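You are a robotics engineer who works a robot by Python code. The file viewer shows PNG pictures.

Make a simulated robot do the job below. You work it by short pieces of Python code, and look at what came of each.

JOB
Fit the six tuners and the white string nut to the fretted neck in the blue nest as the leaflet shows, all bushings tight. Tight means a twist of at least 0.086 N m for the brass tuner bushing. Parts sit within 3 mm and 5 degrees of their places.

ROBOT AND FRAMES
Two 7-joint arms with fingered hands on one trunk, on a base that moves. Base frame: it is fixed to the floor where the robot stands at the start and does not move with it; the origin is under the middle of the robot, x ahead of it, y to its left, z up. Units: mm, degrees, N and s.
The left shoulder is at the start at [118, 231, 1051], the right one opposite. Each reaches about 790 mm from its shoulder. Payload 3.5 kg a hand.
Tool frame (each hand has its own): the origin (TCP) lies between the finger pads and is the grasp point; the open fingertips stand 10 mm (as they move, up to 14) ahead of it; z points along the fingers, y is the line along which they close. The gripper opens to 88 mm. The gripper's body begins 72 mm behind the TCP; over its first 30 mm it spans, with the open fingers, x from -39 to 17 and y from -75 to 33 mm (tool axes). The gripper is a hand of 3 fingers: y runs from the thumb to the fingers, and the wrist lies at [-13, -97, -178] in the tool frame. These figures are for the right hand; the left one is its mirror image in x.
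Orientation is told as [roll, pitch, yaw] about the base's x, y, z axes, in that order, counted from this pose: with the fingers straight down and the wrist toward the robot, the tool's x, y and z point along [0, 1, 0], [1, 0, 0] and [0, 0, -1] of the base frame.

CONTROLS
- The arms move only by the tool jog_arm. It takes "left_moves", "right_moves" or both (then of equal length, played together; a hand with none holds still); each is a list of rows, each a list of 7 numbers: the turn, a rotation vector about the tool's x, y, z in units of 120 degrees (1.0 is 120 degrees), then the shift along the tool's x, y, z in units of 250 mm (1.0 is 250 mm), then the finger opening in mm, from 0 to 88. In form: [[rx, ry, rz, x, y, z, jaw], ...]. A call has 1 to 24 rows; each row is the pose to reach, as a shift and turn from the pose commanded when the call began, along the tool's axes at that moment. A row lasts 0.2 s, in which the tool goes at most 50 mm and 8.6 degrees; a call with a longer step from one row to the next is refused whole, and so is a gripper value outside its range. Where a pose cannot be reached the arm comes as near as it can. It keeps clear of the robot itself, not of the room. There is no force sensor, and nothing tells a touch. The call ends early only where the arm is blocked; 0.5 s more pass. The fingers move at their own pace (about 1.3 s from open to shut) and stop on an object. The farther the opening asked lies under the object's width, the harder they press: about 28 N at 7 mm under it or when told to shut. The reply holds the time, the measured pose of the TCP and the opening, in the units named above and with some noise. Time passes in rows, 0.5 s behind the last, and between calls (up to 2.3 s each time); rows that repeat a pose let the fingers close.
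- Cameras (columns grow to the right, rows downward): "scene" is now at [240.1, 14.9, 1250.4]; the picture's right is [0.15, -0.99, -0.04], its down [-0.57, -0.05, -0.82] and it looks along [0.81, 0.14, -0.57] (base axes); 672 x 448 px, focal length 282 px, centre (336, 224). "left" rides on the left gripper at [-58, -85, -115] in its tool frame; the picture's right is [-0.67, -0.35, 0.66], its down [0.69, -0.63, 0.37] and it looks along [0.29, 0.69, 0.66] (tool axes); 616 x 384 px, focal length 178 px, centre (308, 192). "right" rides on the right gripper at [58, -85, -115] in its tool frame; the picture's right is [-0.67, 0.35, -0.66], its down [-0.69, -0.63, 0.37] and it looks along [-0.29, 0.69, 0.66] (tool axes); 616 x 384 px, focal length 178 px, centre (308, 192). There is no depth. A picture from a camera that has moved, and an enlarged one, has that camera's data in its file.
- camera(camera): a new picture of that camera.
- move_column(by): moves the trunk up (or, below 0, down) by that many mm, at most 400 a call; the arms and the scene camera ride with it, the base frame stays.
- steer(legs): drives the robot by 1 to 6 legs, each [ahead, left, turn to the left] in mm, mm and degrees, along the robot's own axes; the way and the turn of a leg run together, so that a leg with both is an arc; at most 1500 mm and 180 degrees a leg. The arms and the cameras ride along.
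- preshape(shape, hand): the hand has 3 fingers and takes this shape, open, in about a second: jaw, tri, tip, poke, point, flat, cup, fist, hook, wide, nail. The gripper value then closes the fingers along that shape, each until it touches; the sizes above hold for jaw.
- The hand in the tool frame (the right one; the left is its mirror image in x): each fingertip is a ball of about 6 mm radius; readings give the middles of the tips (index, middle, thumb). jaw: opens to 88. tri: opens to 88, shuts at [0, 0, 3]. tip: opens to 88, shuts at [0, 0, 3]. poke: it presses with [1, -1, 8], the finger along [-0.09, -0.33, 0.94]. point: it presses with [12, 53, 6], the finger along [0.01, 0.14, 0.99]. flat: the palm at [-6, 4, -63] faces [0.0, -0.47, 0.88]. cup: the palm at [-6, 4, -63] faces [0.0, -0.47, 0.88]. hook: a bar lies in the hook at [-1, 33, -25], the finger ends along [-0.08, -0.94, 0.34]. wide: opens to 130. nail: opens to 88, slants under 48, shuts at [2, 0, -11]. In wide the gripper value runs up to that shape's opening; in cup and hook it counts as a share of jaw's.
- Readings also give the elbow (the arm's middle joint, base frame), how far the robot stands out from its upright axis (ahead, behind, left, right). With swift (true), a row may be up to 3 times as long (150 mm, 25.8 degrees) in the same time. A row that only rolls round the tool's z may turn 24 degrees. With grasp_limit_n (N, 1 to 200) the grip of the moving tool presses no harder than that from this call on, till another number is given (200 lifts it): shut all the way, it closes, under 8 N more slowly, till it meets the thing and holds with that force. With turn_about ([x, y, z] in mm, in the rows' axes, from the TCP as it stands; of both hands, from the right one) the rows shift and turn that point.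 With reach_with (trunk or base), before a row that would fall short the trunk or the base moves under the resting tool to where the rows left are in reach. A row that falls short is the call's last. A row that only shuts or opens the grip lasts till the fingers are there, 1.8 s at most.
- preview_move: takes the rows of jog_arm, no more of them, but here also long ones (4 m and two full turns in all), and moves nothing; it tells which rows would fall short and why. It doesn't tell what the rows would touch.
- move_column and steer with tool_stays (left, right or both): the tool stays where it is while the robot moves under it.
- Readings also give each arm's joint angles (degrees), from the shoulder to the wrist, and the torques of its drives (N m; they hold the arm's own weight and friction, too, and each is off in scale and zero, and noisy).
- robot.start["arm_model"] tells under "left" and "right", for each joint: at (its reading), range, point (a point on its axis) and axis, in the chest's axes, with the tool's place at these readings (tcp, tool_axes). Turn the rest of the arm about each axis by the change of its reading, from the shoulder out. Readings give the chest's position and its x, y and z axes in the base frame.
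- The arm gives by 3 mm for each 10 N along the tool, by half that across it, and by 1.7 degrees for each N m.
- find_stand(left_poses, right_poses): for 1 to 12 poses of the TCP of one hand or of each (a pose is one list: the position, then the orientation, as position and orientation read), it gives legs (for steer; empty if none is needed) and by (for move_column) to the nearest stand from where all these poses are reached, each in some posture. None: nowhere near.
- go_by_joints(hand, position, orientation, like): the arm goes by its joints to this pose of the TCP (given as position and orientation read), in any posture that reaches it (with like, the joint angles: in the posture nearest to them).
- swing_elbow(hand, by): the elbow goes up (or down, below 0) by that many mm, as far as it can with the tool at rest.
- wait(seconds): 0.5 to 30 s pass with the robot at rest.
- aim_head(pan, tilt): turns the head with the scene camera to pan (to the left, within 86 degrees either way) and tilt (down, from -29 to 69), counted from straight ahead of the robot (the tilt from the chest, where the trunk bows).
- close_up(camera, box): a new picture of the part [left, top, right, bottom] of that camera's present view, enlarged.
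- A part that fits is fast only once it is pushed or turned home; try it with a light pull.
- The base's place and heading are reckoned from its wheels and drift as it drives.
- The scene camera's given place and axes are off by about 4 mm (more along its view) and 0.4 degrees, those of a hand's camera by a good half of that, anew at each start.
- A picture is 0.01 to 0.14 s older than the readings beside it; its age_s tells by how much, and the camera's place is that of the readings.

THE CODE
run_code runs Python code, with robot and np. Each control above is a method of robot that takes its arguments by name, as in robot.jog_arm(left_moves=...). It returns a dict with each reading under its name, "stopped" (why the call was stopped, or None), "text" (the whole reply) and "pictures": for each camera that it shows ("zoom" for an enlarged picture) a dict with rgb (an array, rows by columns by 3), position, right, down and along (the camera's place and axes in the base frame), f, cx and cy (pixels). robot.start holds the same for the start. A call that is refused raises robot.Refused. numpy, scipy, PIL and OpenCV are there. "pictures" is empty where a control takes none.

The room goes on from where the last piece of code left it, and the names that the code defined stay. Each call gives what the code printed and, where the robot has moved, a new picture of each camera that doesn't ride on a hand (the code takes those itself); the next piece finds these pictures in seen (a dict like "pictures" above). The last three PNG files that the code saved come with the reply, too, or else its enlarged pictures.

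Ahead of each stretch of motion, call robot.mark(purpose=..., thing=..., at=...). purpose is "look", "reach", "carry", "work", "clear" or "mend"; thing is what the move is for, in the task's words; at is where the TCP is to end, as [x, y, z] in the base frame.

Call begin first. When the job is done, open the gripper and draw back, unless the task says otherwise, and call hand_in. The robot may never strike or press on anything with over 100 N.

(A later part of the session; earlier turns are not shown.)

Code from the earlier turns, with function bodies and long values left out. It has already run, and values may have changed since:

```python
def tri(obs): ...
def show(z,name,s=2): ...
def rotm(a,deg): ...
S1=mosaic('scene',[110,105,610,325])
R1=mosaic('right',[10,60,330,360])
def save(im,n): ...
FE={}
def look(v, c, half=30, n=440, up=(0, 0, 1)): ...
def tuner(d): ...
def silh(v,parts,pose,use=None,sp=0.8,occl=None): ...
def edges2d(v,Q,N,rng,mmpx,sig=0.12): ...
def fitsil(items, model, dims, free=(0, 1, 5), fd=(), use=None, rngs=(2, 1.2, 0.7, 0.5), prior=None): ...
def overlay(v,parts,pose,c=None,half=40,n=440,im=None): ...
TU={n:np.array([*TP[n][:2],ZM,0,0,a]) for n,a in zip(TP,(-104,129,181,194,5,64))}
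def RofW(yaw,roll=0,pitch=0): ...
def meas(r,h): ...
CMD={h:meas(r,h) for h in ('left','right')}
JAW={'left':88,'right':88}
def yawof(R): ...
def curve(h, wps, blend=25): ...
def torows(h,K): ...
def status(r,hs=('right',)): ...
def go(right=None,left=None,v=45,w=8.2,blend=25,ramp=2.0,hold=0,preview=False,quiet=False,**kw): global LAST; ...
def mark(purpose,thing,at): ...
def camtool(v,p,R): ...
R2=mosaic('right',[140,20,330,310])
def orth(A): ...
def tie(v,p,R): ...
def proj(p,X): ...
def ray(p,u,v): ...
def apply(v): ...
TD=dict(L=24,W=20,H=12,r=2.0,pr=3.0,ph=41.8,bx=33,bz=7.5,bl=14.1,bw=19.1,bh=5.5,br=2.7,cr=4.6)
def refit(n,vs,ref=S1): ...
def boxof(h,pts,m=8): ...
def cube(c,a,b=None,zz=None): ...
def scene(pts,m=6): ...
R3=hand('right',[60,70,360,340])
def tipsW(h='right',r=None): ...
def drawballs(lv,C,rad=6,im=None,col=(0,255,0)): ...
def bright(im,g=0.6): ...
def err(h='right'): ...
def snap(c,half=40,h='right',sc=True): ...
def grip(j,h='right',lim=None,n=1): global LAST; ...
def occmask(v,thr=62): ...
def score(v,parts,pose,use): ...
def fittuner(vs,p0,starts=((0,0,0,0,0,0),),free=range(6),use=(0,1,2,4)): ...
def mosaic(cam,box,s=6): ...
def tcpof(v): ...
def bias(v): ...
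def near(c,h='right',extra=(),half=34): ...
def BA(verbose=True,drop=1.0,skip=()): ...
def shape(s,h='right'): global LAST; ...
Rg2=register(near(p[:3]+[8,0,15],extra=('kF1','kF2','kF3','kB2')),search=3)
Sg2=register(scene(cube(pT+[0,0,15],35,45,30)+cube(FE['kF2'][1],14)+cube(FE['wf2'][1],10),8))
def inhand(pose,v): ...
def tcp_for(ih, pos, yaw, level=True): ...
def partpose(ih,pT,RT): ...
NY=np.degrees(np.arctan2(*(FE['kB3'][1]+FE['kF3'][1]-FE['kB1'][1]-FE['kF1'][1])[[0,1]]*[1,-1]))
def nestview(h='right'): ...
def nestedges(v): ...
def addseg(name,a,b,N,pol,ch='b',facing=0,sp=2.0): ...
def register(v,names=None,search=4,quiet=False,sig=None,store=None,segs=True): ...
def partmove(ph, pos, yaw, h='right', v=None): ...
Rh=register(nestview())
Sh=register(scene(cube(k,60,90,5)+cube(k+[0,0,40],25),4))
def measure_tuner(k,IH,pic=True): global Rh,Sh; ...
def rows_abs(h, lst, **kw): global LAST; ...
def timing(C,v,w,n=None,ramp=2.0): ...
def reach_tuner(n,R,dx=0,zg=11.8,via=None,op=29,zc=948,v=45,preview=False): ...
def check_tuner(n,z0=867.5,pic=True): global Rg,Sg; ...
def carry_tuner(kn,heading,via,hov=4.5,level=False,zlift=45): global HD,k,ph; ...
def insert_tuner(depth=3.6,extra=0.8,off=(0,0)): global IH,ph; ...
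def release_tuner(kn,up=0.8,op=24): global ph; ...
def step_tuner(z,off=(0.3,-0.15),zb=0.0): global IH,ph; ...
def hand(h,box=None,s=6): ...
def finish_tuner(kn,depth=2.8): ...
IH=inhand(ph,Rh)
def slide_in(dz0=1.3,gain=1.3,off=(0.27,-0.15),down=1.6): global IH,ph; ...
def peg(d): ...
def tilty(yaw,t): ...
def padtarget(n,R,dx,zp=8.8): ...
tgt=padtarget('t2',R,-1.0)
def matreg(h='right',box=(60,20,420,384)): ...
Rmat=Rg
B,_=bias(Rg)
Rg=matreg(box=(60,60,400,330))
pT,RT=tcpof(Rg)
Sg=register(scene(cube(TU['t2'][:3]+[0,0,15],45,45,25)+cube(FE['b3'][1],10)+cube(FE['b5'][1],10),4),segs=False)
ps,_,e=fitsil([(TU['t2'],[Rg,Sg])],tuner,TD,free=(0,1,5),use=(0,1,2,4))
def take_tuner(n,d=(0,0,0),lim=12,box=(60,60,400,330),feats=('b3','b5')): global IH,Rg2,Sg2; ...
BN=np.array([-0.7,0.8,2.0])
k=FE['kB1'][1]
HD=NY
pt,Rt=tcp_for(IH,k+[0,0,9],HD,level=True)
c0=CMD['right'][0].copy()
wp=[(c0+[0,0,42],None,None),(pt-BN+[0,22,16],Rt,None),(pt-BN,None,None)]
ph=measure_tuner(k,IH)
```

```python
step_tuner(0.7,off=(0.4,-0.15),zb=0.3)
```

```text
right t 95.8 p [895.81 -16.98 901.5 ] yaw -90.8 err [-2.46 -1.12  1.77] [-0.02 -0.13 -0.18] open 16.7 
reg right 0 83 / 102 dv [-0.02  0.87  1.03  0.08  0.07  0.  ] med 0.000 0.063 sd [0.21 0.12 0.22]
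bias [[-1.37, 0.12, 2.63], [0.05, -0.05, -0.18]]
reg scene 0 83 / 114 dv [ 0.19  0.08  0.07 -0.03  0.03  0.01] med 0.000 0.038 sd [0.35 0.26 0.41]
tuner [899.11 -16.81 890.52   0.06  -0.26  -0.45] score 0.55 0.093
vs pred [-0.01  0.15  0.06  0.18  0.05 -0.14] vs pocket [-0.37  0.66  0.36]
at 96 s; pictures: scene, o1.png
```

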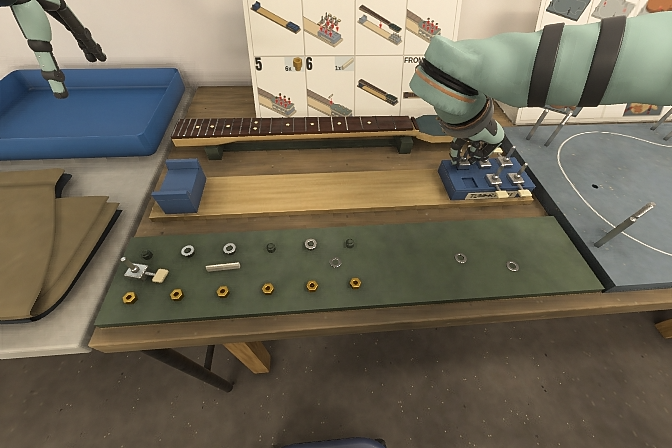

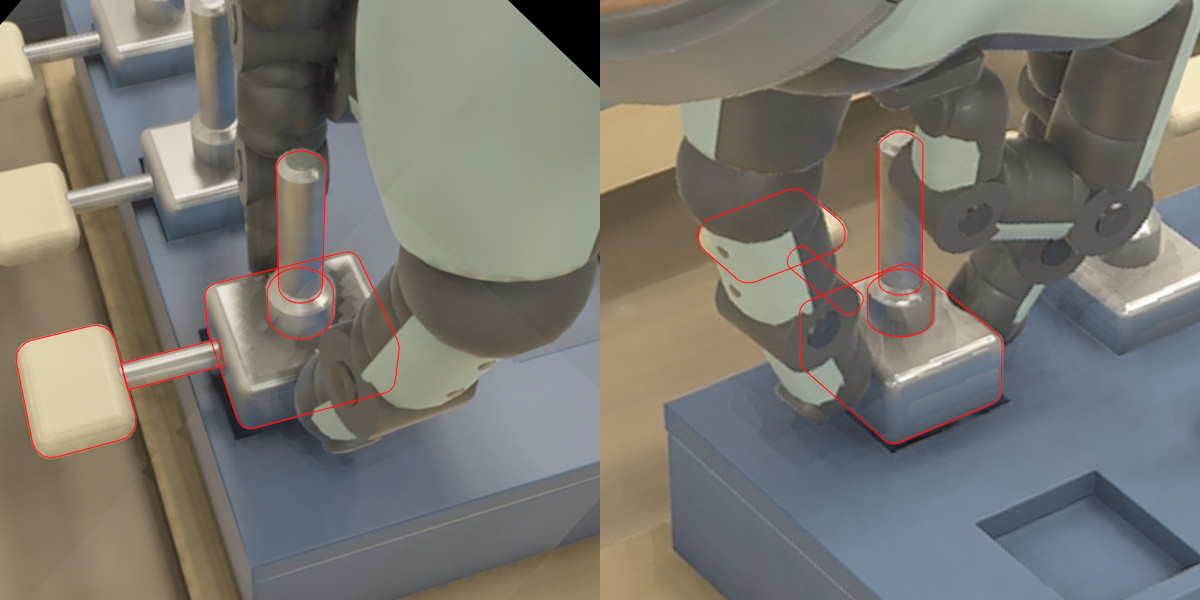

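```python
def nudge(d,down,dyaw=0):
    global IH,ph
    IH=inhand(ph,Rh);c0=CMD['right'][0].copy();d=np.r_[d,0];Rn=rotm([0,0,1],dyaw)@CMD['right'][1]
    n=max(1,int(np.ceil(down/1.5)))
    rows_abs('right',[(c0+d,Rn,0)]+[(c0+d-[0,0,down*(i+1)/n],Rn,0) for i in range(n)])
    ph=measure_tuner(k,IH)
nudge([0.62,-0.75],1.2,0.5)
```

```text
right t 96.7 p [897.52 -16.34 900.9 ] yaw -90.2 err [-1.37  0.27  2.37] [-0.02 -0.03 -0.08] open 16.7 
reg right 0 85 / 98 dv [ 0.35  0.14  0.53  0.05  0.05 -0.03] med 0.000 0.051 sd [0.22 0.12 0.22]
bias [[-0.67, 0.72, 2.81], [0.04, 0.02, -0.12]]
reg scene 0 83 / 115 dv [ 0.25 -0.06  0.07 -0.02  0.03  0.02] med 0.000 0.041 sd [0.35 0.26 0.41]
tuner [900.78 -16.97 889.66   0.14  -2.33   0.06] score 0.55 0.093
vs pred [ 0.35 -0.03  0.16  0.09 -2.14 -0.05] vs pocket [ 1.3  0.5 -0.5]
at 97 s; pictures: scene, o1.png
```

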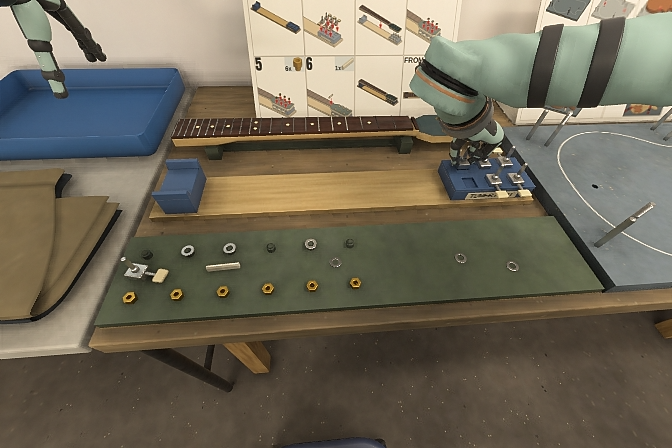

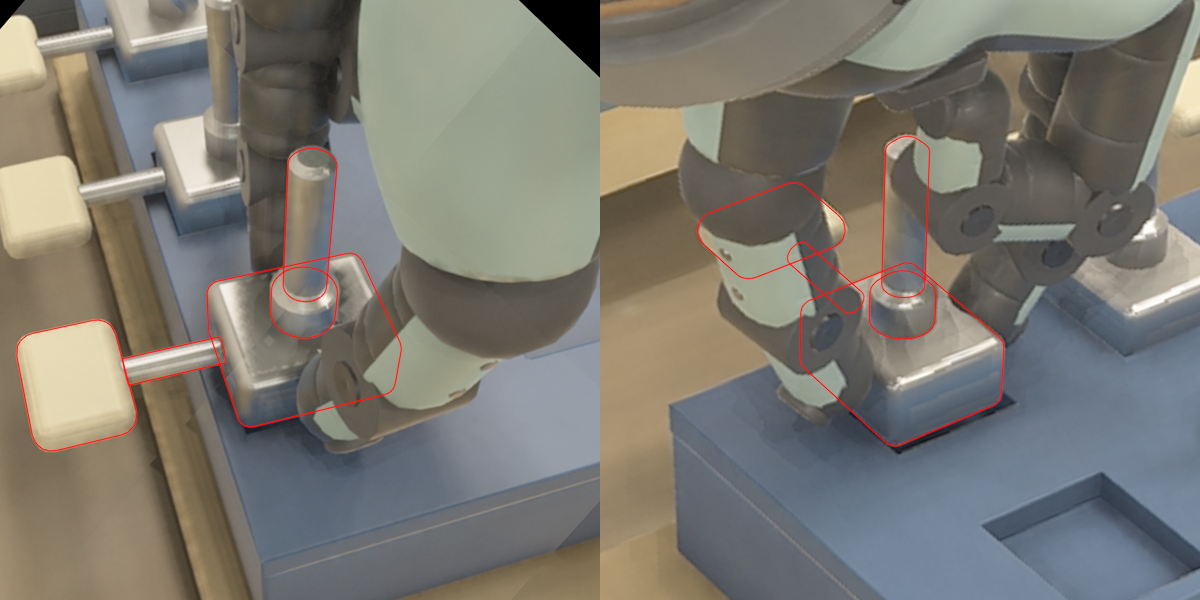

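```python
IH=inhand(ph,Rh);c0=CMD['right'][0].copy()
rows_abs('right',[(c0+[-0.7,-0.15,0.1],None,0),(c0+[-1.3,-0.3,0.1],None,0),(c0+[-1.3,-0.3,0.0],None,0),(c0+[-1.2,-0.3,-0.9],None,0),(c0+[-1.15,-0.3,-1.8],None,0)])
ph=measure_tuner(k,IH)
```

```text
right t 98.0 p [897.2  -17.83 899.6 ] yaw -90.2 err [-0.54 -0.92  2.87] [-0.02 -0.03 -0.08] open 16.6 
reg right 0 85 / 103 dv [-0.42  1.72  1.01  0.05  0.06 -0.05] med 0.000 0.057 sd [0.21 0.12 0.22]
bias [[-0.69, 0.15, 3.46], [0.03, 0.04, -0.13]]
reg scene 0 81 / 114 dv [ 0.26 -0.02  0.07 -0.03  0.03  0.02] med 0.000 0.041 sd [0.35 0.26 0.41]
tuner [899.4  -17.53 888.39   0.41  -0.81  -0.05] score 0.48 0.098
vs pred [-0.2   0.31 -0.11  0.27  1.5  -0.09] vs pocket [-0.07 -0.07 -1.76]
at 98 s; pictures: scene, o1.png
```

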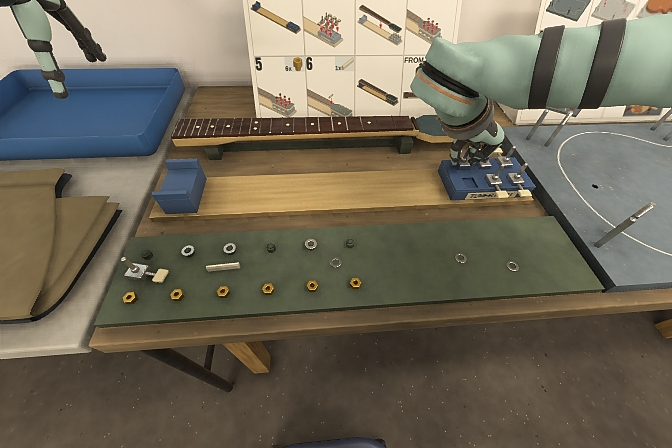

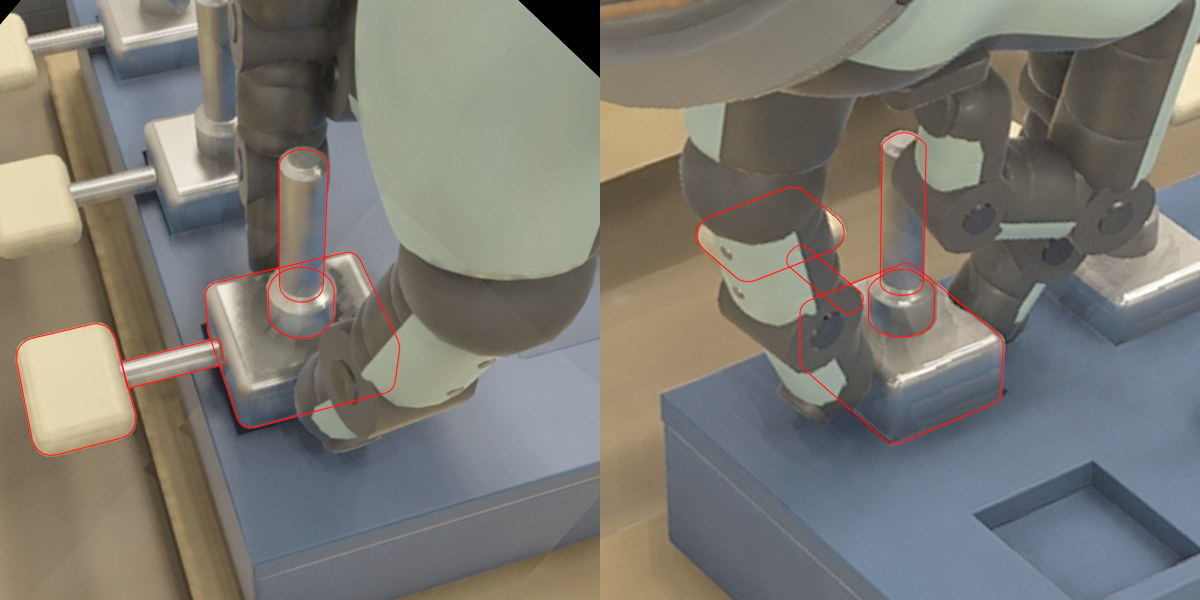

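```python
ok=release_tuner('kB1',up=0.4);print(ok);assert ok
R=tilty(-14.6,23);tgt=padtarget('t1',R,2.0);c0=CMD['right'][0].copy()
mark('reach','tuner',tgt)
B0=np.array([-1.2,0.3,1.6])
wp=[([c0[0],c0[1],948],None,None),(tgt-B0+[0,0,62],R,30),(tgt-B0+[0,0,20],R,27)]
print(go(right=wp+[(tgt-B0,R,27)],v=45,blend=20,ramp=0.5,preview=True))
r=go(right=wp,v=45,blend=20,ramp=0.5)
Rg=matreg();print(np.round(bias(Rg),2).tolist());show(Rg,'R.png',0.5)
ps,_,e=fitsil([(TU['t1'],[Rg])],tuner,TD,free=(0,1,5),use=(0,1,2,4));print((ps[0]-TU['t1']).round(2))
```

```text
right t 99.4 p [897.29 -18.32 899.5 ] yaw -90.2 err [-0.45 -1.41  2.37] [-0.02 -0.03 -0.08] open 23.9 
reg right 0 89 / 100 dv [-0.5   1.72  0.93  0.05  0.06 -0.05] med 0.000 0.066 sd [0.21 0.12 0.23]
reg scene 0 80 / 118 dv [ 0.16  0.06  0.08 -0.03  0.03  0.03] med 0.000 0.046 sd [0.35 0.26 0.41]
tuner [899.4  -17.5  886.01   0.37  -0.13   0.62] score 0.48 0.079
vs pocket [-0.08 -0.03 -4.15]
True
(19, 'every row is in reach')
right t 103.7 p [726.51 483.3  899.  ] yaw -14.9 err [-2.35 -1.34  1.54] [-0.12  0.34 -0.25] open 28.6 
reg right 9 0 / 0 dv [ 0.56  1.35 -0.04  0.11 -0.18  0.12] med 0.013 0.000 sd [0.04 0.08 0.11]
[[-1.08, 0.33, 1.59], [-0.01, 0.16, -0.13]]
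[-0.07  0.06  0.    0.    0.   -0.12]
at 104 s; pictures: scene, o1.png, R.png
```

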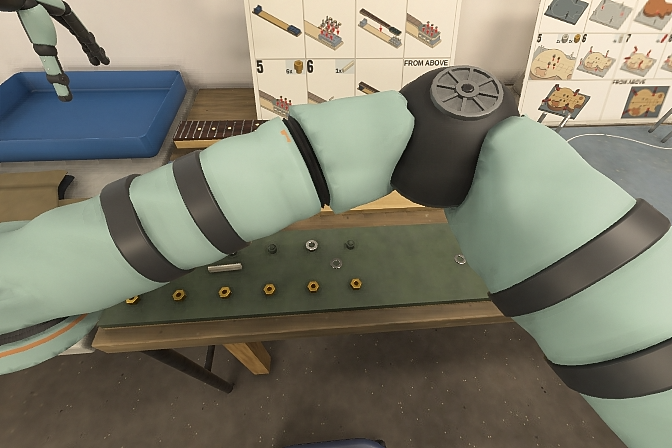

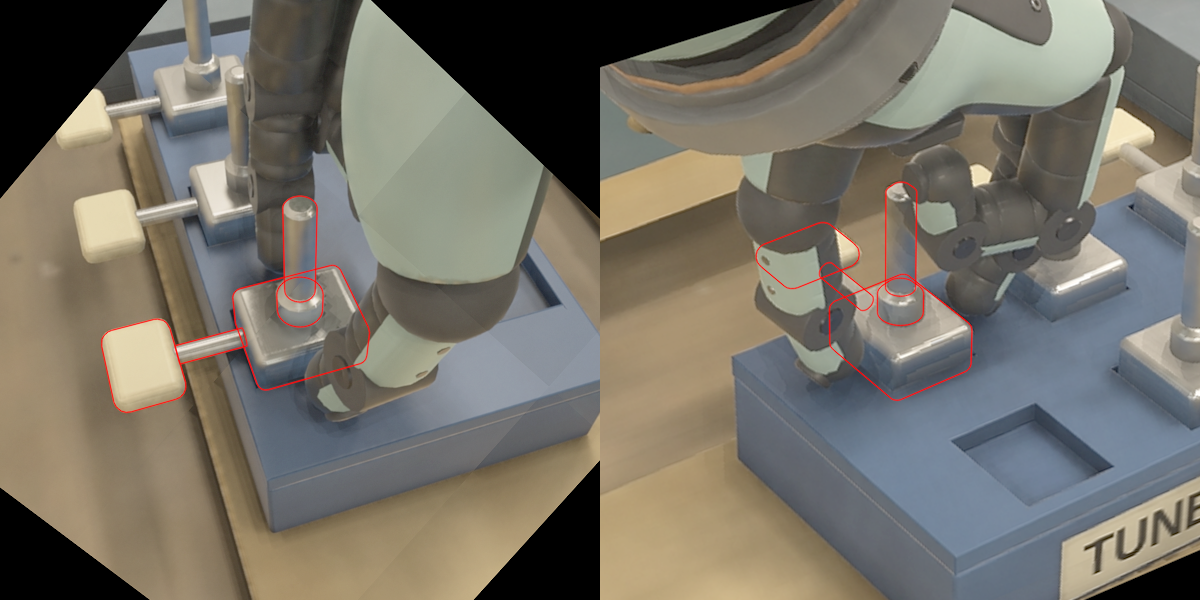

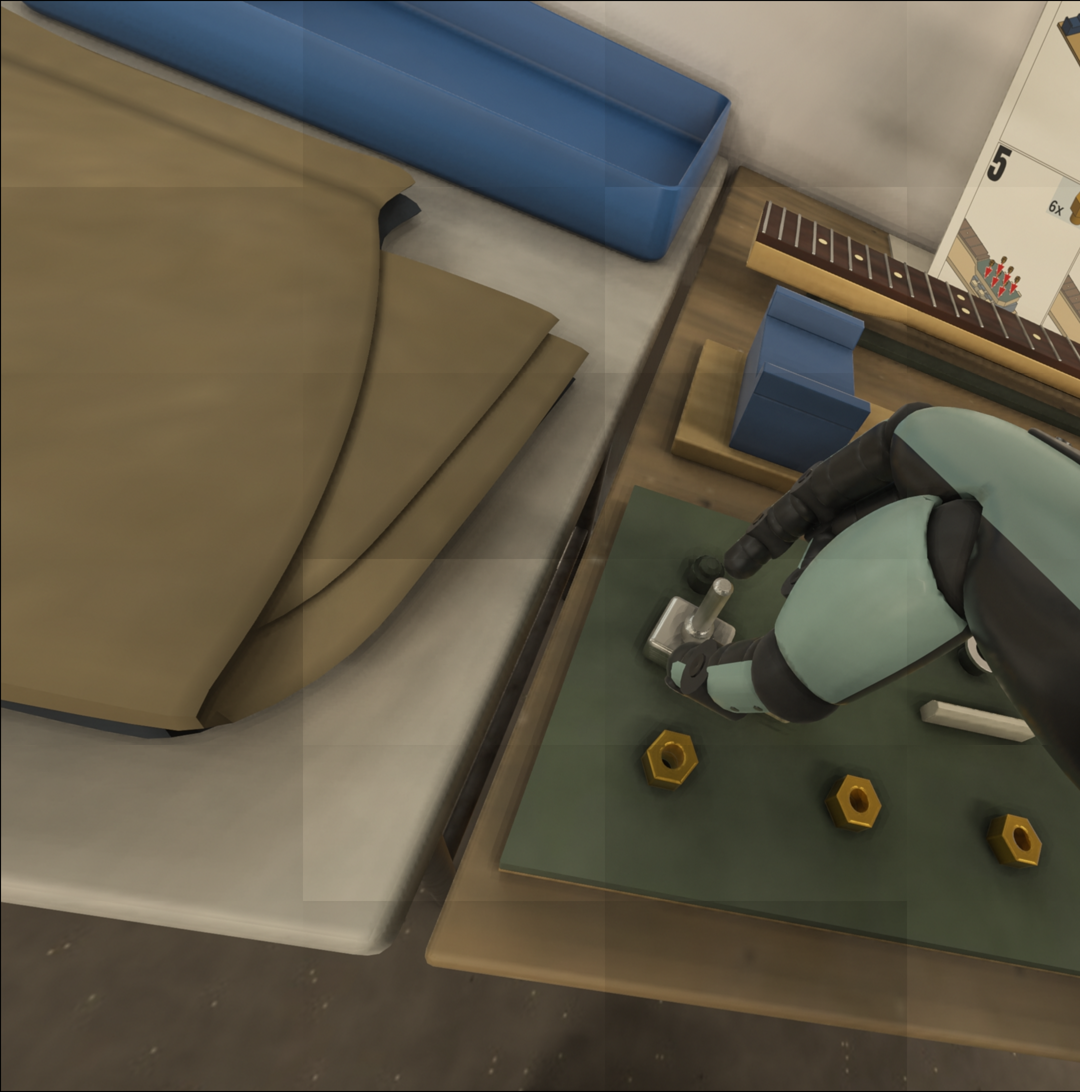

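```python
Rmat1=Rg
B,_=bias(Rg)
go(right=[(tgt-B,None,27)],v=7,ramp=0.5)
Rg=matreg(box=(200,60,420,384));pT,RT=tcpof(Rg);print('off target',(pT-tgt).round(2),((pT-tgt)@RT).round(2))
ps,_,e=fitsil([(TU['t1'],[Rg])],tuner,TD,free=(0,1,5),use=(0,1,2,4));print((ps[0]-TU['t1']).round(2))
save(bright(overlay(Rg,tuner(TD),ps[0],half=42,n=600)),'o1.png')
```

```text
right t 104.8 p [726.23 484.26 879.1 ] yaw -14.9 err [-2.52 -0.34  1.63] [-0.14  0.24 -0.25] open 28.4 
reg right 8 0 / 0 dv [ 0.61 -0.42  0.22  0.09 -0.12  0.12] med 0.015 0.000 sd [0.05 0.09 0.17]
off target [-0.32 -0.26 -0.01] [-0.31 -0.24 -0.11]
[-0.08  0.07  0.    0.    0.    0.07]
at 105 s; pictures: scene, o1.png
```

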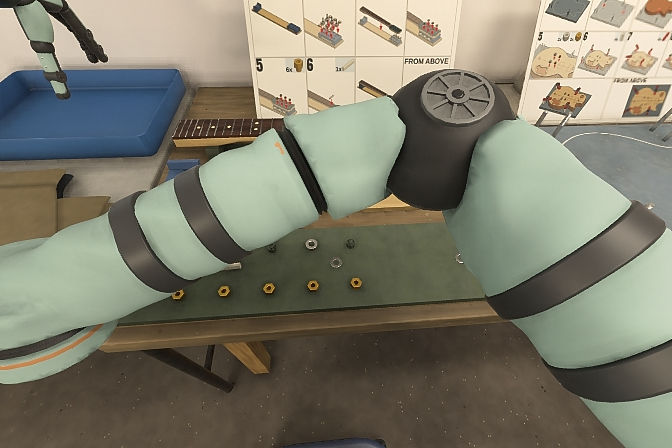

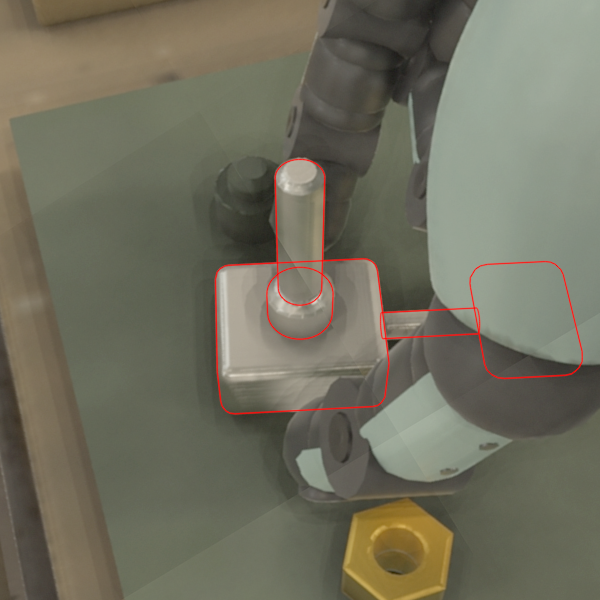

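```python
r=grip(0,lim=12)
Rg2=matreg(box=(200,60,420,384));p=TU['t1']
ps,_,e=fitsil([(p,[Rg2])],tuner,TD,free=range(6),use=(0,1,2,4),rngs=(3,2,1.2,0.7,0.5),prior=lambda x:(x[2:5]-p[2:5])*[0.8,0.1,0.1])
IH=inhand(ps[0],Rg2);print('moved',(ps[0]-p).round(2),'in hand',IH[0].round(2));assert 14<r['right_opening']<20
k=FE['kF1'][1];HD=180+NY;pt,Rt=tcp_for(IH,k+[0,0,6],HD,level=True);c0=CMD['right'][0].copy()
BN=np.array([-0.9,0.2,2.4])
mark('carry','tuner',pt-[0,0,9])
wp=[(c0+[0,0,42],None,None),(pt-BN+[-4,22,18],Rt,None),(pt-BN,None,None)]
print(go(right=wp,v=42,blend=16,ramp=0.5,preview=True))
go(right=wp,v=42,blend=16,ramp=0.5)
ph=measure_tuner(k,IH)
```

```text
right t 106.2 p [726.58 484.53 878.9 ] yaw -14.9 err [-2.17 -0.07  1.43] [-0.14  0.24 -0.25] open 17.0 
[[-0.3, 12.5, 3.5], [-7.1, -2.8, -44.7], [0.0, -14.3, 2.4]]
reg right 8 0 / 0 dv [ 0.56 -0.42  0.1   0.1  -0.11  0.13] med 0.018 0.000 sd [0.04 0.09 0.17]
moved [ 0.68 -0.64  0.01 -0.03  0.72  4.32] in hand [-1.93  0.34 11.33]
(18, 'every row is in reach')
right t 110.5 p [852.47 -17.14 908.  ] yaw -94.2 err [-1.5   0.08  3.03] [-0.23  0.02  0.07] open 16.9 
reg right 0 61 / 87 dv [ 0.4   0.34 -0.26  0.04 -0.04 -0.05] med 0.000 0.077 sd [0.25 0.12 0.29]
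bias [[-0.65, 0.65, 2.6], [-0.19, -0.01, 0.02]]
reg scene 0 61 / 87 dv [ 0.02  0.13  0.06 -0.03  0.01  0.02] med 0.000 0.041 sd [0.35 0.31 0.39]
tuner [ 856.54  -16.5   896.6    -0.37    1.08 -182.87] score 0.50 0.088
vs pred [ 0.76  0.63  0.24 -0.56  1.07 -3.05] vs pocket [1.02 1.04 6.44]
at 111 s; pictures: scene, o1.png
```

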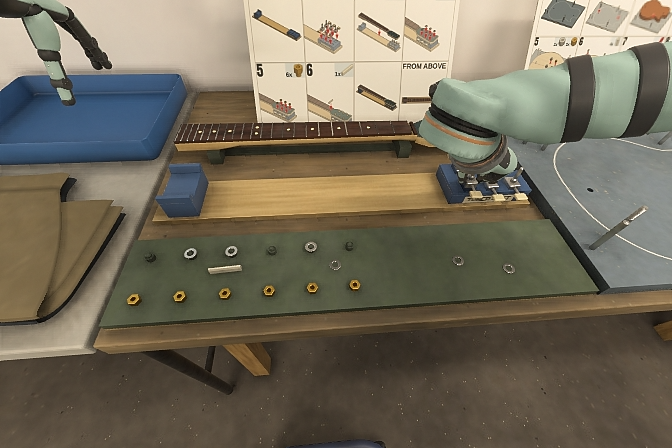

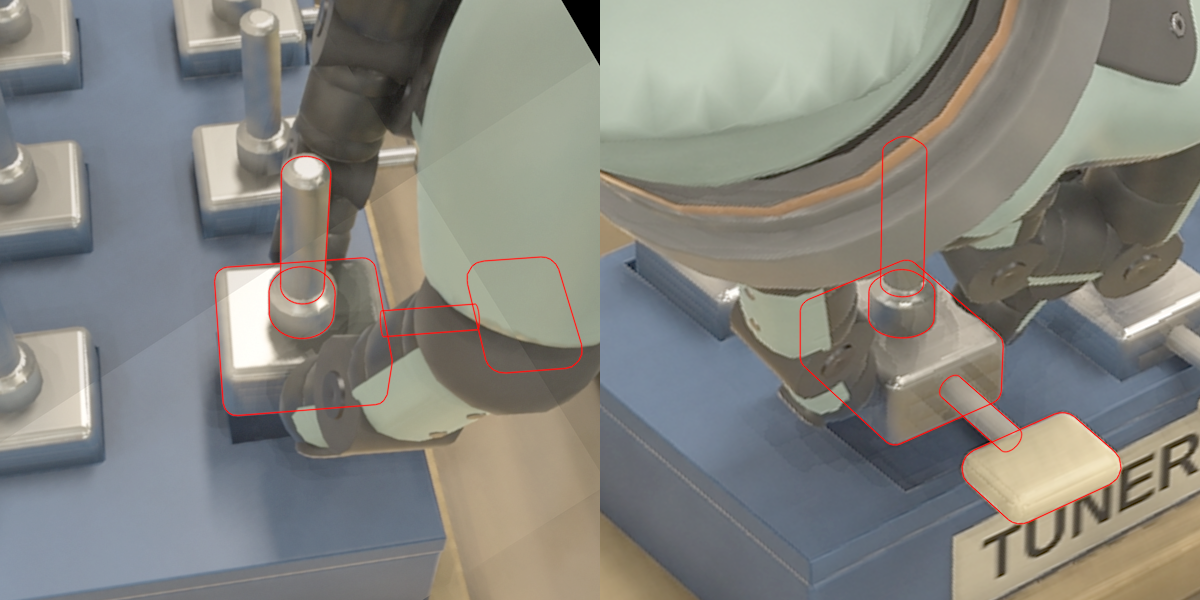

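```python
step_tuner(0.6,off=(0.4,0.0),zb=0.2)
```

```text
right t 111.8 p [852.81 -17.89 900.  ] yaw -91.2 err [-0.75  0.47  1.01] [0.17 0.03 0.14] open 15.5 
reg right 0 61 / 88 dv [ 0.14  0.4   1.08  0.05 -0.01 -0.02] med 0.000 0.072 sd [0.25 0.11 0.29]
bias [[-0.65, 0.64, 2.67], [0.22, 0.02, 0.12]]
reg scene 0 60 / 91 dv [ 0.12  0.06  0.03 -0.03  0.02  0.03] med 0.000 0.052 sd [0.35 0.3  0.39]
tuner [ 856.71  -17.66  890.53   -1.24    0.46 -182.83] score 0.50 0.083
vs pred [ 0.8  -0.19 -0.1  -0.84  0.5  -3.09] vs pocket [ 1.18 -0.12  0.37]
at 112 s; pictures: scene, o1.png
```

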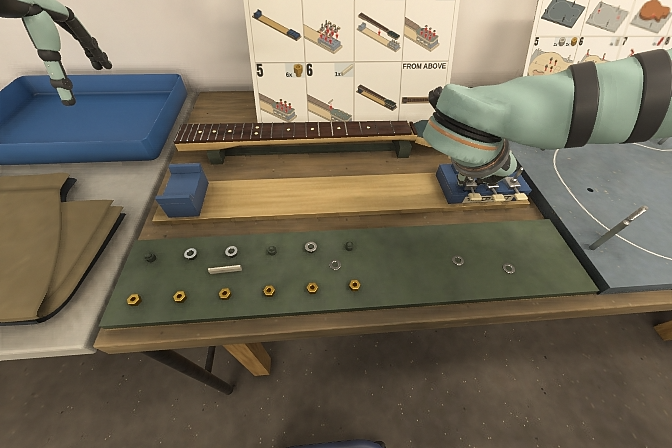

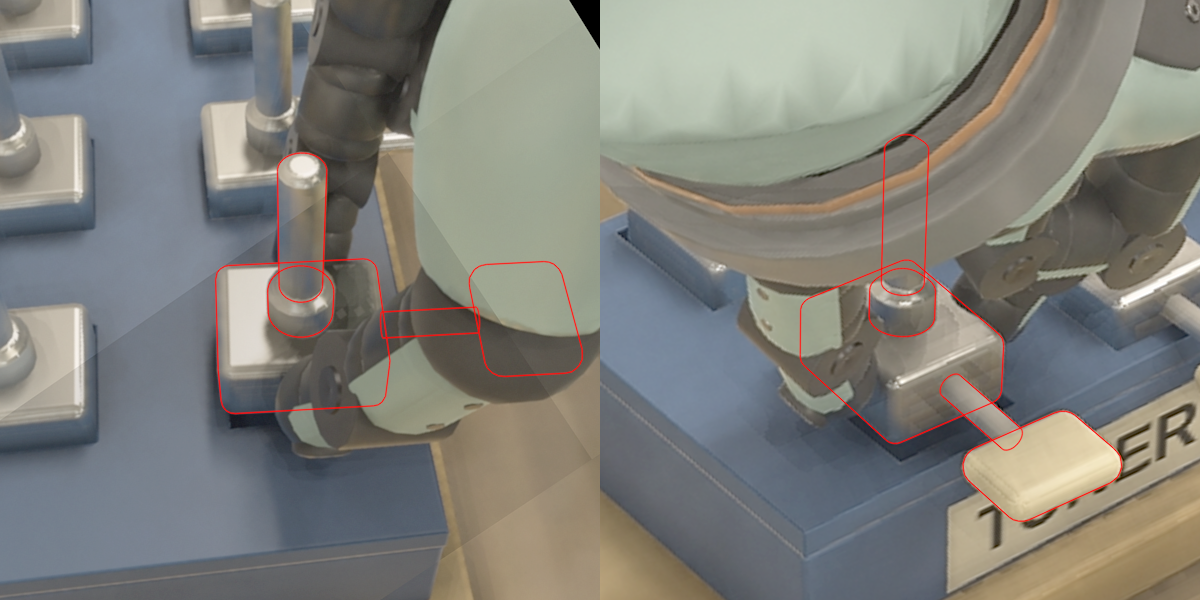

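```python
step_tuner(-0.5,off=(0.35,-0.05),zb=0.2)
```

```text
right t 112.5 p [851.07 -17.81 900.5 ] yaw -88.5 err [-1.76  0.43  2.55] [ 0.1  -0.15 -0.25] open 15.4 
reg right 0 57 / 85 dv [ 0.43  0.21  0.86  0.03 -0.02 -0.01] med 0.000 0.080 sd [0.26 0.11 0.31]
bias [[-0.74, 0.34, 2.78], [0.14, -0.17, -0.26]]
reg scene 0 64 / 81 dv [ 0.08  0.07  0.02 -0.03  0.03  0.03] med 0.000 0.048 sd [0.35 0.3  0.39]
tuner [855.15 -17.88 889.45  -0.25  -2.42 180.25] score 0.53 0.069
vs pred [-0.67  0.05 -0.12 -0.32 -2.62  0.47] vs pocket [-0.37 -0.34 -0.7 ]
at 112 s; pictures: scene, o1.png
```

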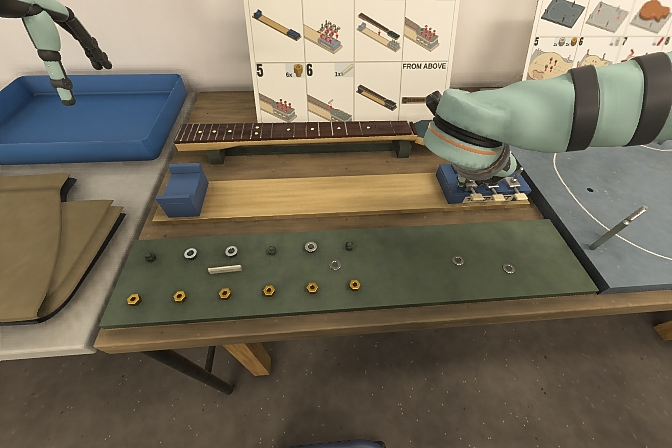

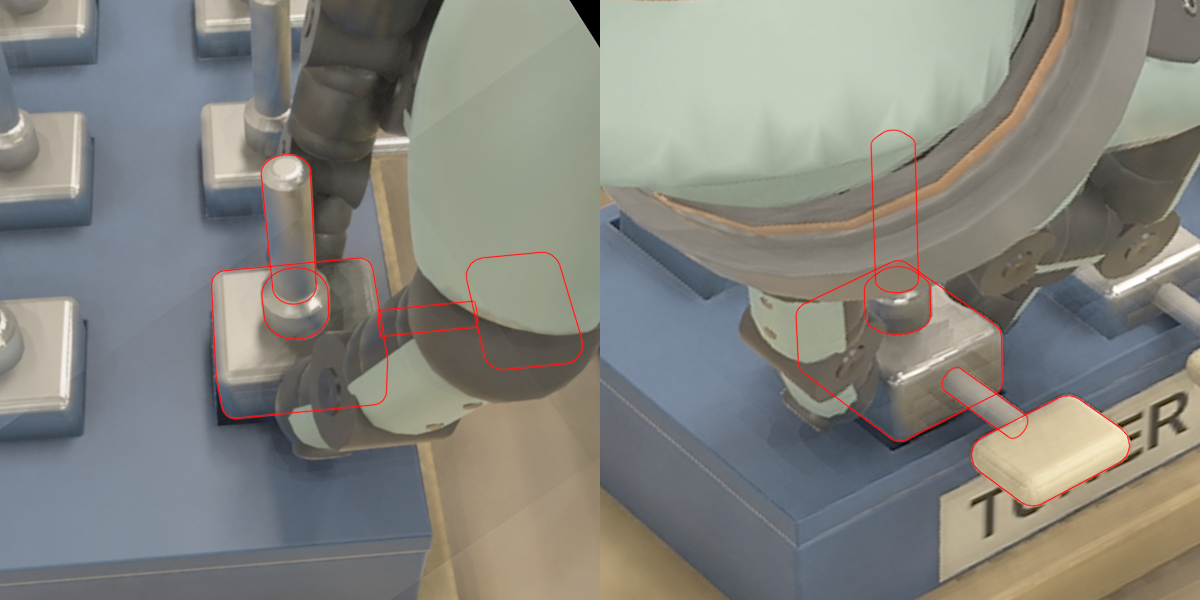

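```python
IH=inhand(ph,Rh);c0=CMD['right'][0].copy()
rows_abs('right',[(c0+[0.5,0.1,0.2],None,0),(c0+[1.0,0.2,0.2],None,0),(c0+[1.0,0.2,0.1],None,0),(c0+[0.95,0.2,-0.8],None,0),(c0+[0.9,0.2,-1.7],None,0)])
ph=measure_tuner(k,IH)
if ph[2]-k[2]<-1.5 and np.abs(ph[3:5]).max()<2.0: print(release_tuner('kF1',up=0.4))
```

```text
right t 113.7 p [851.43 -19.17 898.9 ] yaw -88.6 err [-2.3  -1.13  2.65] [ 0.2  -0.25 -0.25] open 15.4 
reg right 0 60 / 87 dv [-0.01  1.08  0.61  0.04 -0.02 -0.02] med 0.000 0.103 sd [0.24 0.11 0.28]
bias [[-1.42, 0.85, 3.53], [0.25, -0.27, -0.26]]
reg scene 0 64 / 89 dv [ 0.04  0.15  0.06 -0.02  0.02  0.02] med 0.000 0.039 sd [0.35 0.3  0.39]
tuner [ 853.31  -16.97  888.45   -0.04   -3.63 -180.94] score 0.35 0.093
vs pred [-2.09  0.19 -0.06  0.31 -1.31 -1.19] vs pocket [-2.22  0.58 -1.71]
at 114 s; pictures: scene, o1.png
```

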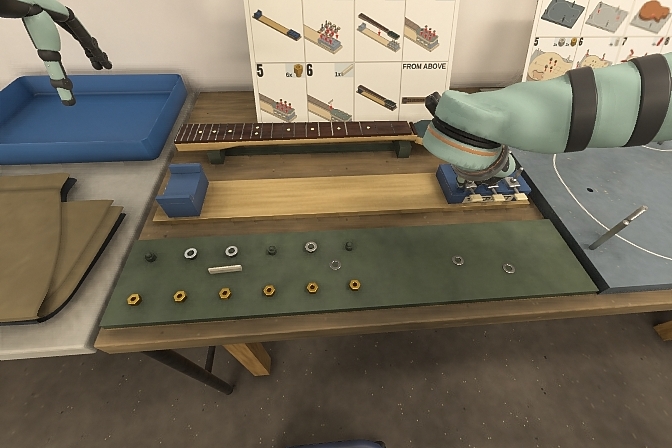

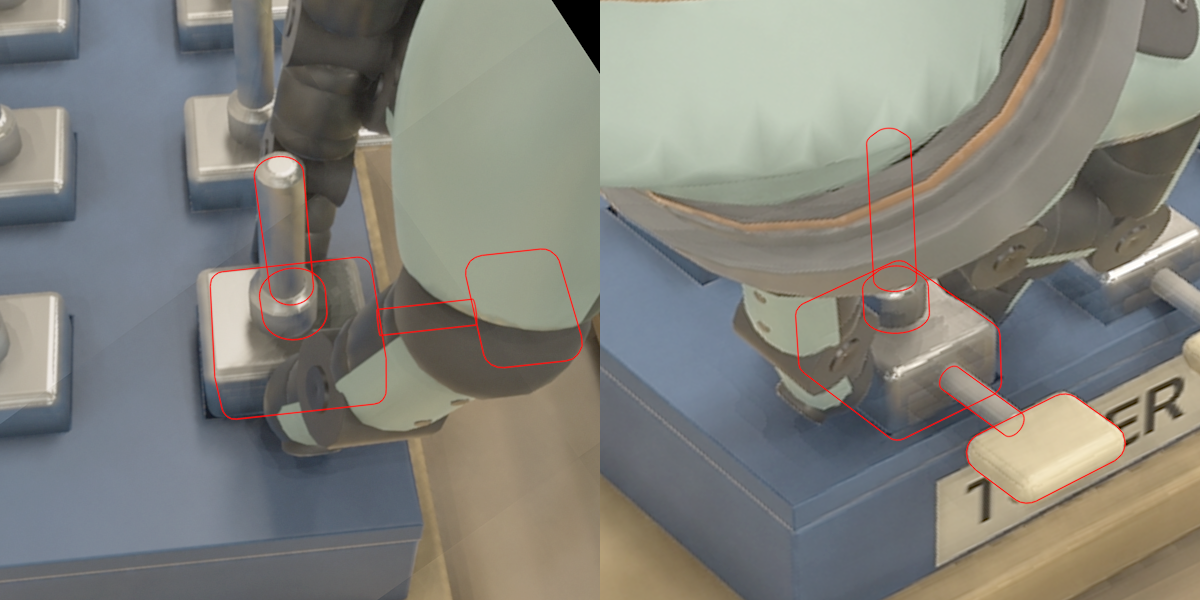

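```python
def fit2(vs,p0,use=(0,1,2,3,4)):
    ps,_,e=fitsil([(np.array(p0),vs)],tuner,TD,free=range(6),use=use,rngs=(1.2,0.8,0.6,0.5))
    sc=np.mean([score(v,tuner(TD),ps[0],(0,1,2,3)) for v in vs]);print((ps[0][:3]-k).round(2),ps[0][3:].round(2),e,round(sc,2));return ps[0]
for d in ([0.2,0,-2,0,0,0],[0,0,-1.6,0,-3,0],[0.4,0,-2.2,0,1,0]): ph=fit2([Rh,Sh],np.r_[k,0,0,HD]+d)
save(np.hstack([bright(overlay(v,tuner(TD),ph,half=42,n=600)) for v in (Rh,Sh)]),'o1.png')
```

```text
[ 0.08  0.19 -1.65] [ -0.45  -0.11 181.  ] 0.074 0.45
[ 0.08  0.06 -1.7 ] [  0.34  -0.16 180.94] 0.075 0.44
[ 0.08  0.18 -1.65] [ -0.42  -0.11 180.98] 0.074 0.45
at 114 s; pictures: o1.png
```

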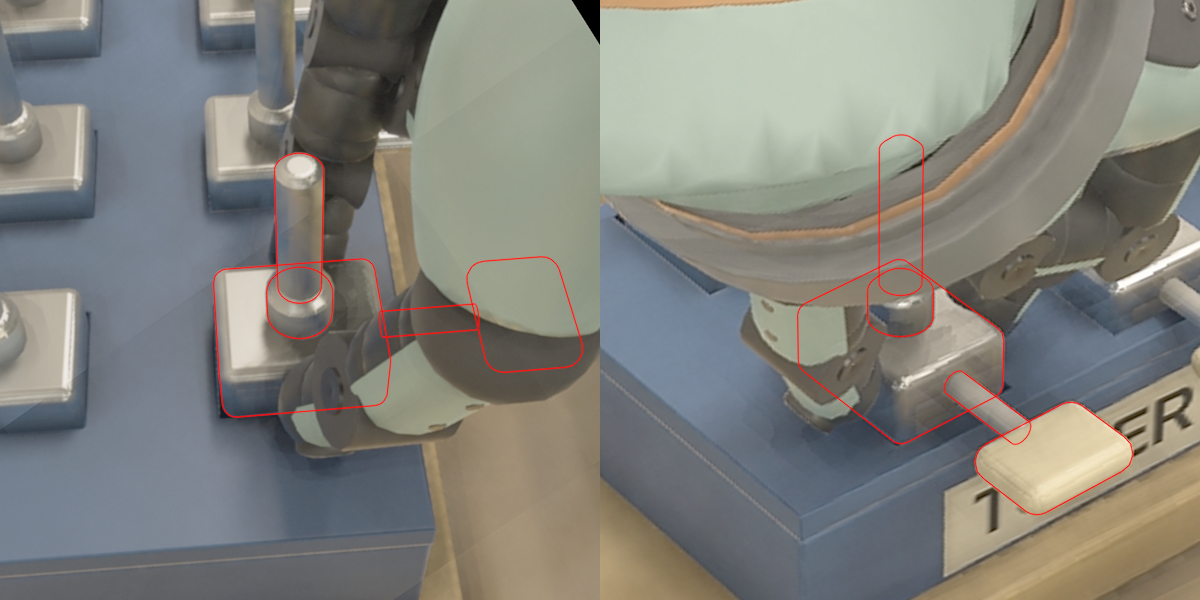

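```python
print(release_tuner('kF1',up=0.4))
for n in FE:
    if n[0] in 'dh':print(n,FE[n][1].round(2))
c=np.array([960,470,890.])
LV=[look(v,c,115,700) for v in (S1,Rmat,Rmat1,R1)]
save(np.vstack([np.hstack([bright(l['rgb'],0.7) for l in LV[:2]]),np.hstack([bright(l['rgb'],0.7) for l in LV[2:]])]),'o2.png')
```

```text
right t 115.1 p [852.54 -17.53 898.8 ] yaw -88.6 err [-1.19  0.51  2.15] [ 0.2  -0.25 -0.25] open 24.3 
reg right 0 56 / 85 dv [-0.35  0.54  0.4   0.03  0.    0.01] med 0.000 0.073 sd [0.24 0.11 0.29]
reg scene 0 64 / 100 dv [ 0.09  0.14  0.04 -0.02  0.02  0.01] med 0.000 0.072 sd [0.36 0.3  0.39]
tuner [855.99 -17.77 885.71  -0.57   0.03 180.12] score 0.45 0.061
vs pocket [ 0.47 -0.23 -4.44]
True
d0 [1016.45  459.94  903.99]
d1 [1016.51  433.54  903.99]
d2 [1016.55  403.88  903.99]
d3 [1026.66  352.49  903.99]
d4 [1006.7   352.46  903.99]
d5 [1016.8   291.32  903.99]
d6 [1016.9   244.28  903.99]
d7 [1017.01  191.43  903.99]
d8 [1017.12  132.19  903.99]
hB1 [1039.42  -16.96  894.84]
hB2 [1039.49  -56.9   894.84]
hB3 [1039.58  -96.86  894.84]
hF1 [995.61 -17.15 894.84]
hF2 [995.69 -57.11 894.84]
hF3 [995.77 -97.05 894.84]
at 115 s; pictures: scene, o1.png, o2.png
```

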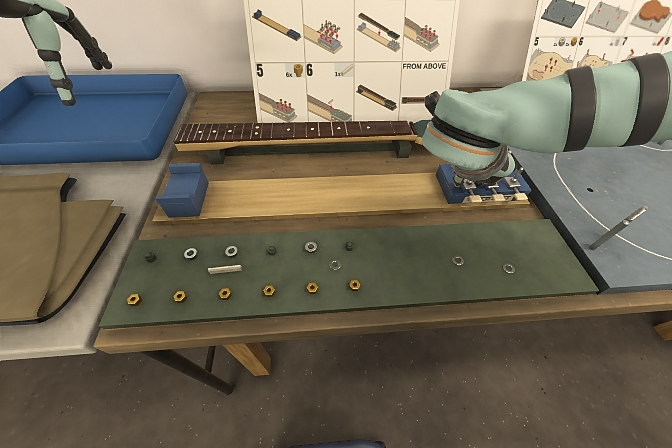

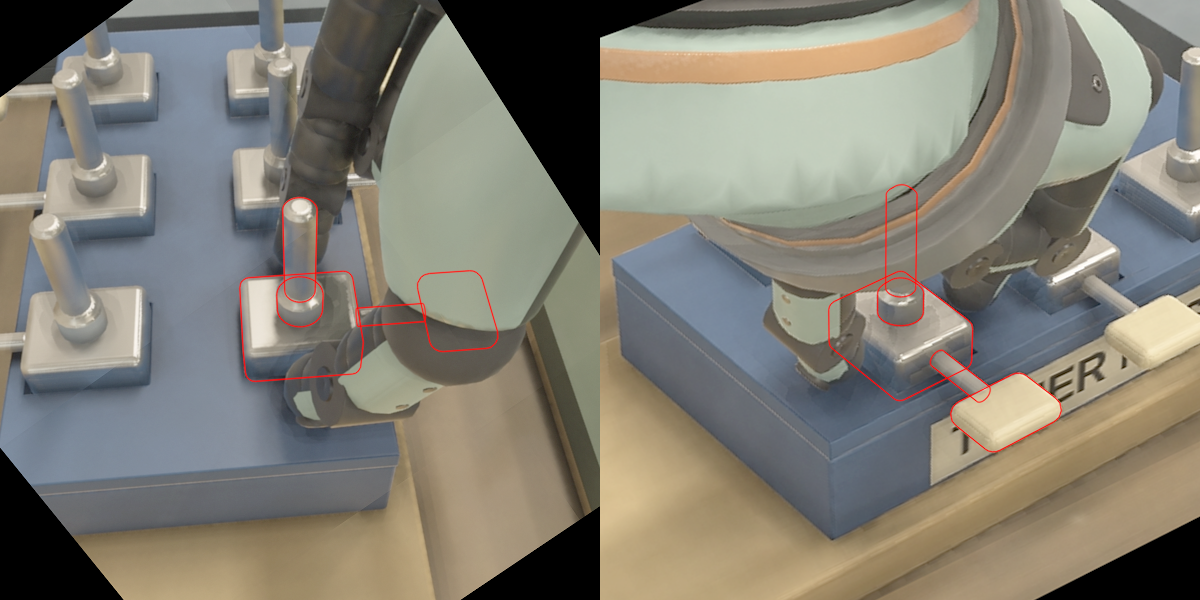

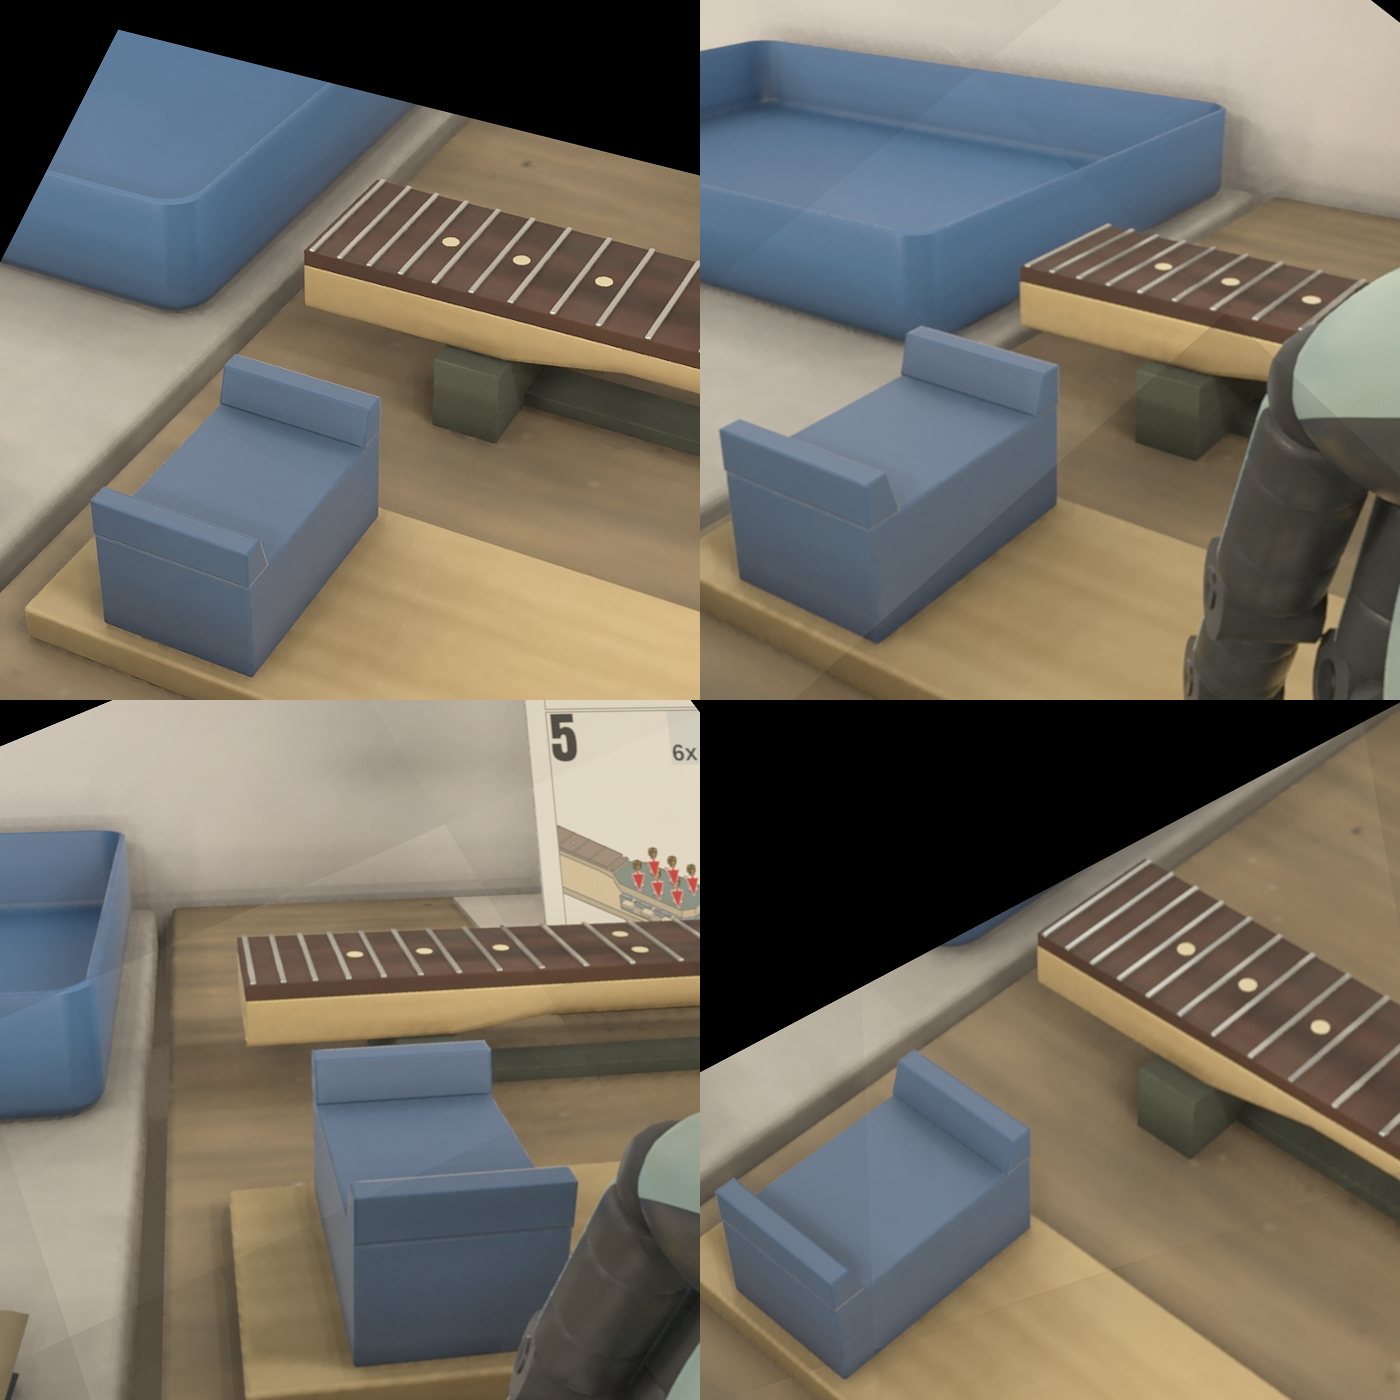

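```python
pk={'fbTF':[(305,250),(321,266),(246,287),(338,234)],'fbBF':[(305,266),(321,281),(246,301),(338,246)],'heelB':[(305,305),(321,324),(247,345),(338,281)],'fbTB':[(378,180),(409,225),(238,238),(444,160)],
'nwOL':[(91,499),(20,430),(353,486),(17,490)],'nwOR':[(247,551),(169,485),(577,481),(133,587)],'nwIT':[(259,538),(186,474),(570,467),(149,572)],'nwIB':[(268,566),(199,511),None,(163,586)],'fwIB':[(361,447),(337,416),(492,392),(306,472)],'fwIT':[(367,409),(343,375),(490,350),(313,441)],
'base':[(251,677),(178,642),(566,657),(146,679)],'restB':[(497,442),(497,459),None,(492,458)]}
for n,o in pk.items():
    X,e=tri([(l,*a) for l,a in zip(LV,o) if a]);print(n,X.round(1),e)
c=np.array([1010,40,890.])
LV=[look(v,c,100,700) for v in (S1,R2,R3,R1)]
save(np.vstack([np.hstack([bright(l['rgb'],0.7) for l in LV[:2]]),np.hstack([bright(l['rgb'],0.7) for l in LV[2:]])]),'o2.png')
Lf=hand('left');show(Lf,'L.png')
```

```text
fbTF [988.4 502.  903.8] [0.28, 0.23, 0.36, 0.16]
fbBF [988.4 502.1 898.1] [0.39, 0.2, 0.18, 0.07]
heelB [988.7 502.5 881.5] [0.13, 0.09, 0.1, 0.1]
fbTB [1044.6  501.8  903.6] [0.32, 1.48, 0.31, 0.94]
nwOL [837.  486.7 910.4] [0.46, 1.06, 1.71, 0.27]
nwOR [837.2 437.1 909.4] [0.86, 0.22, 0.22, 0.86]
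nwIT [843.1 437.  909.8] [0.64, 0.11, 0.35, 0.26]
nwIB [848.5 438.2 896.4] [0.48, 0.09, 0.44]
fwIB [905.8 437.6 898.4] [0.63, 0.36, 0.37, 0.48]
fwIT [909.2 437.7 909.8] [0.42, 0.32, 0.2, 0.17]
base [836.6 437.2 864. ] [0.54, 0.92, 2.23, 0.91]
restB [982.4 425.4 852.7] [0.22, 0.14, 0.1]
at 115 s; pictures: o2.png, L.png
```

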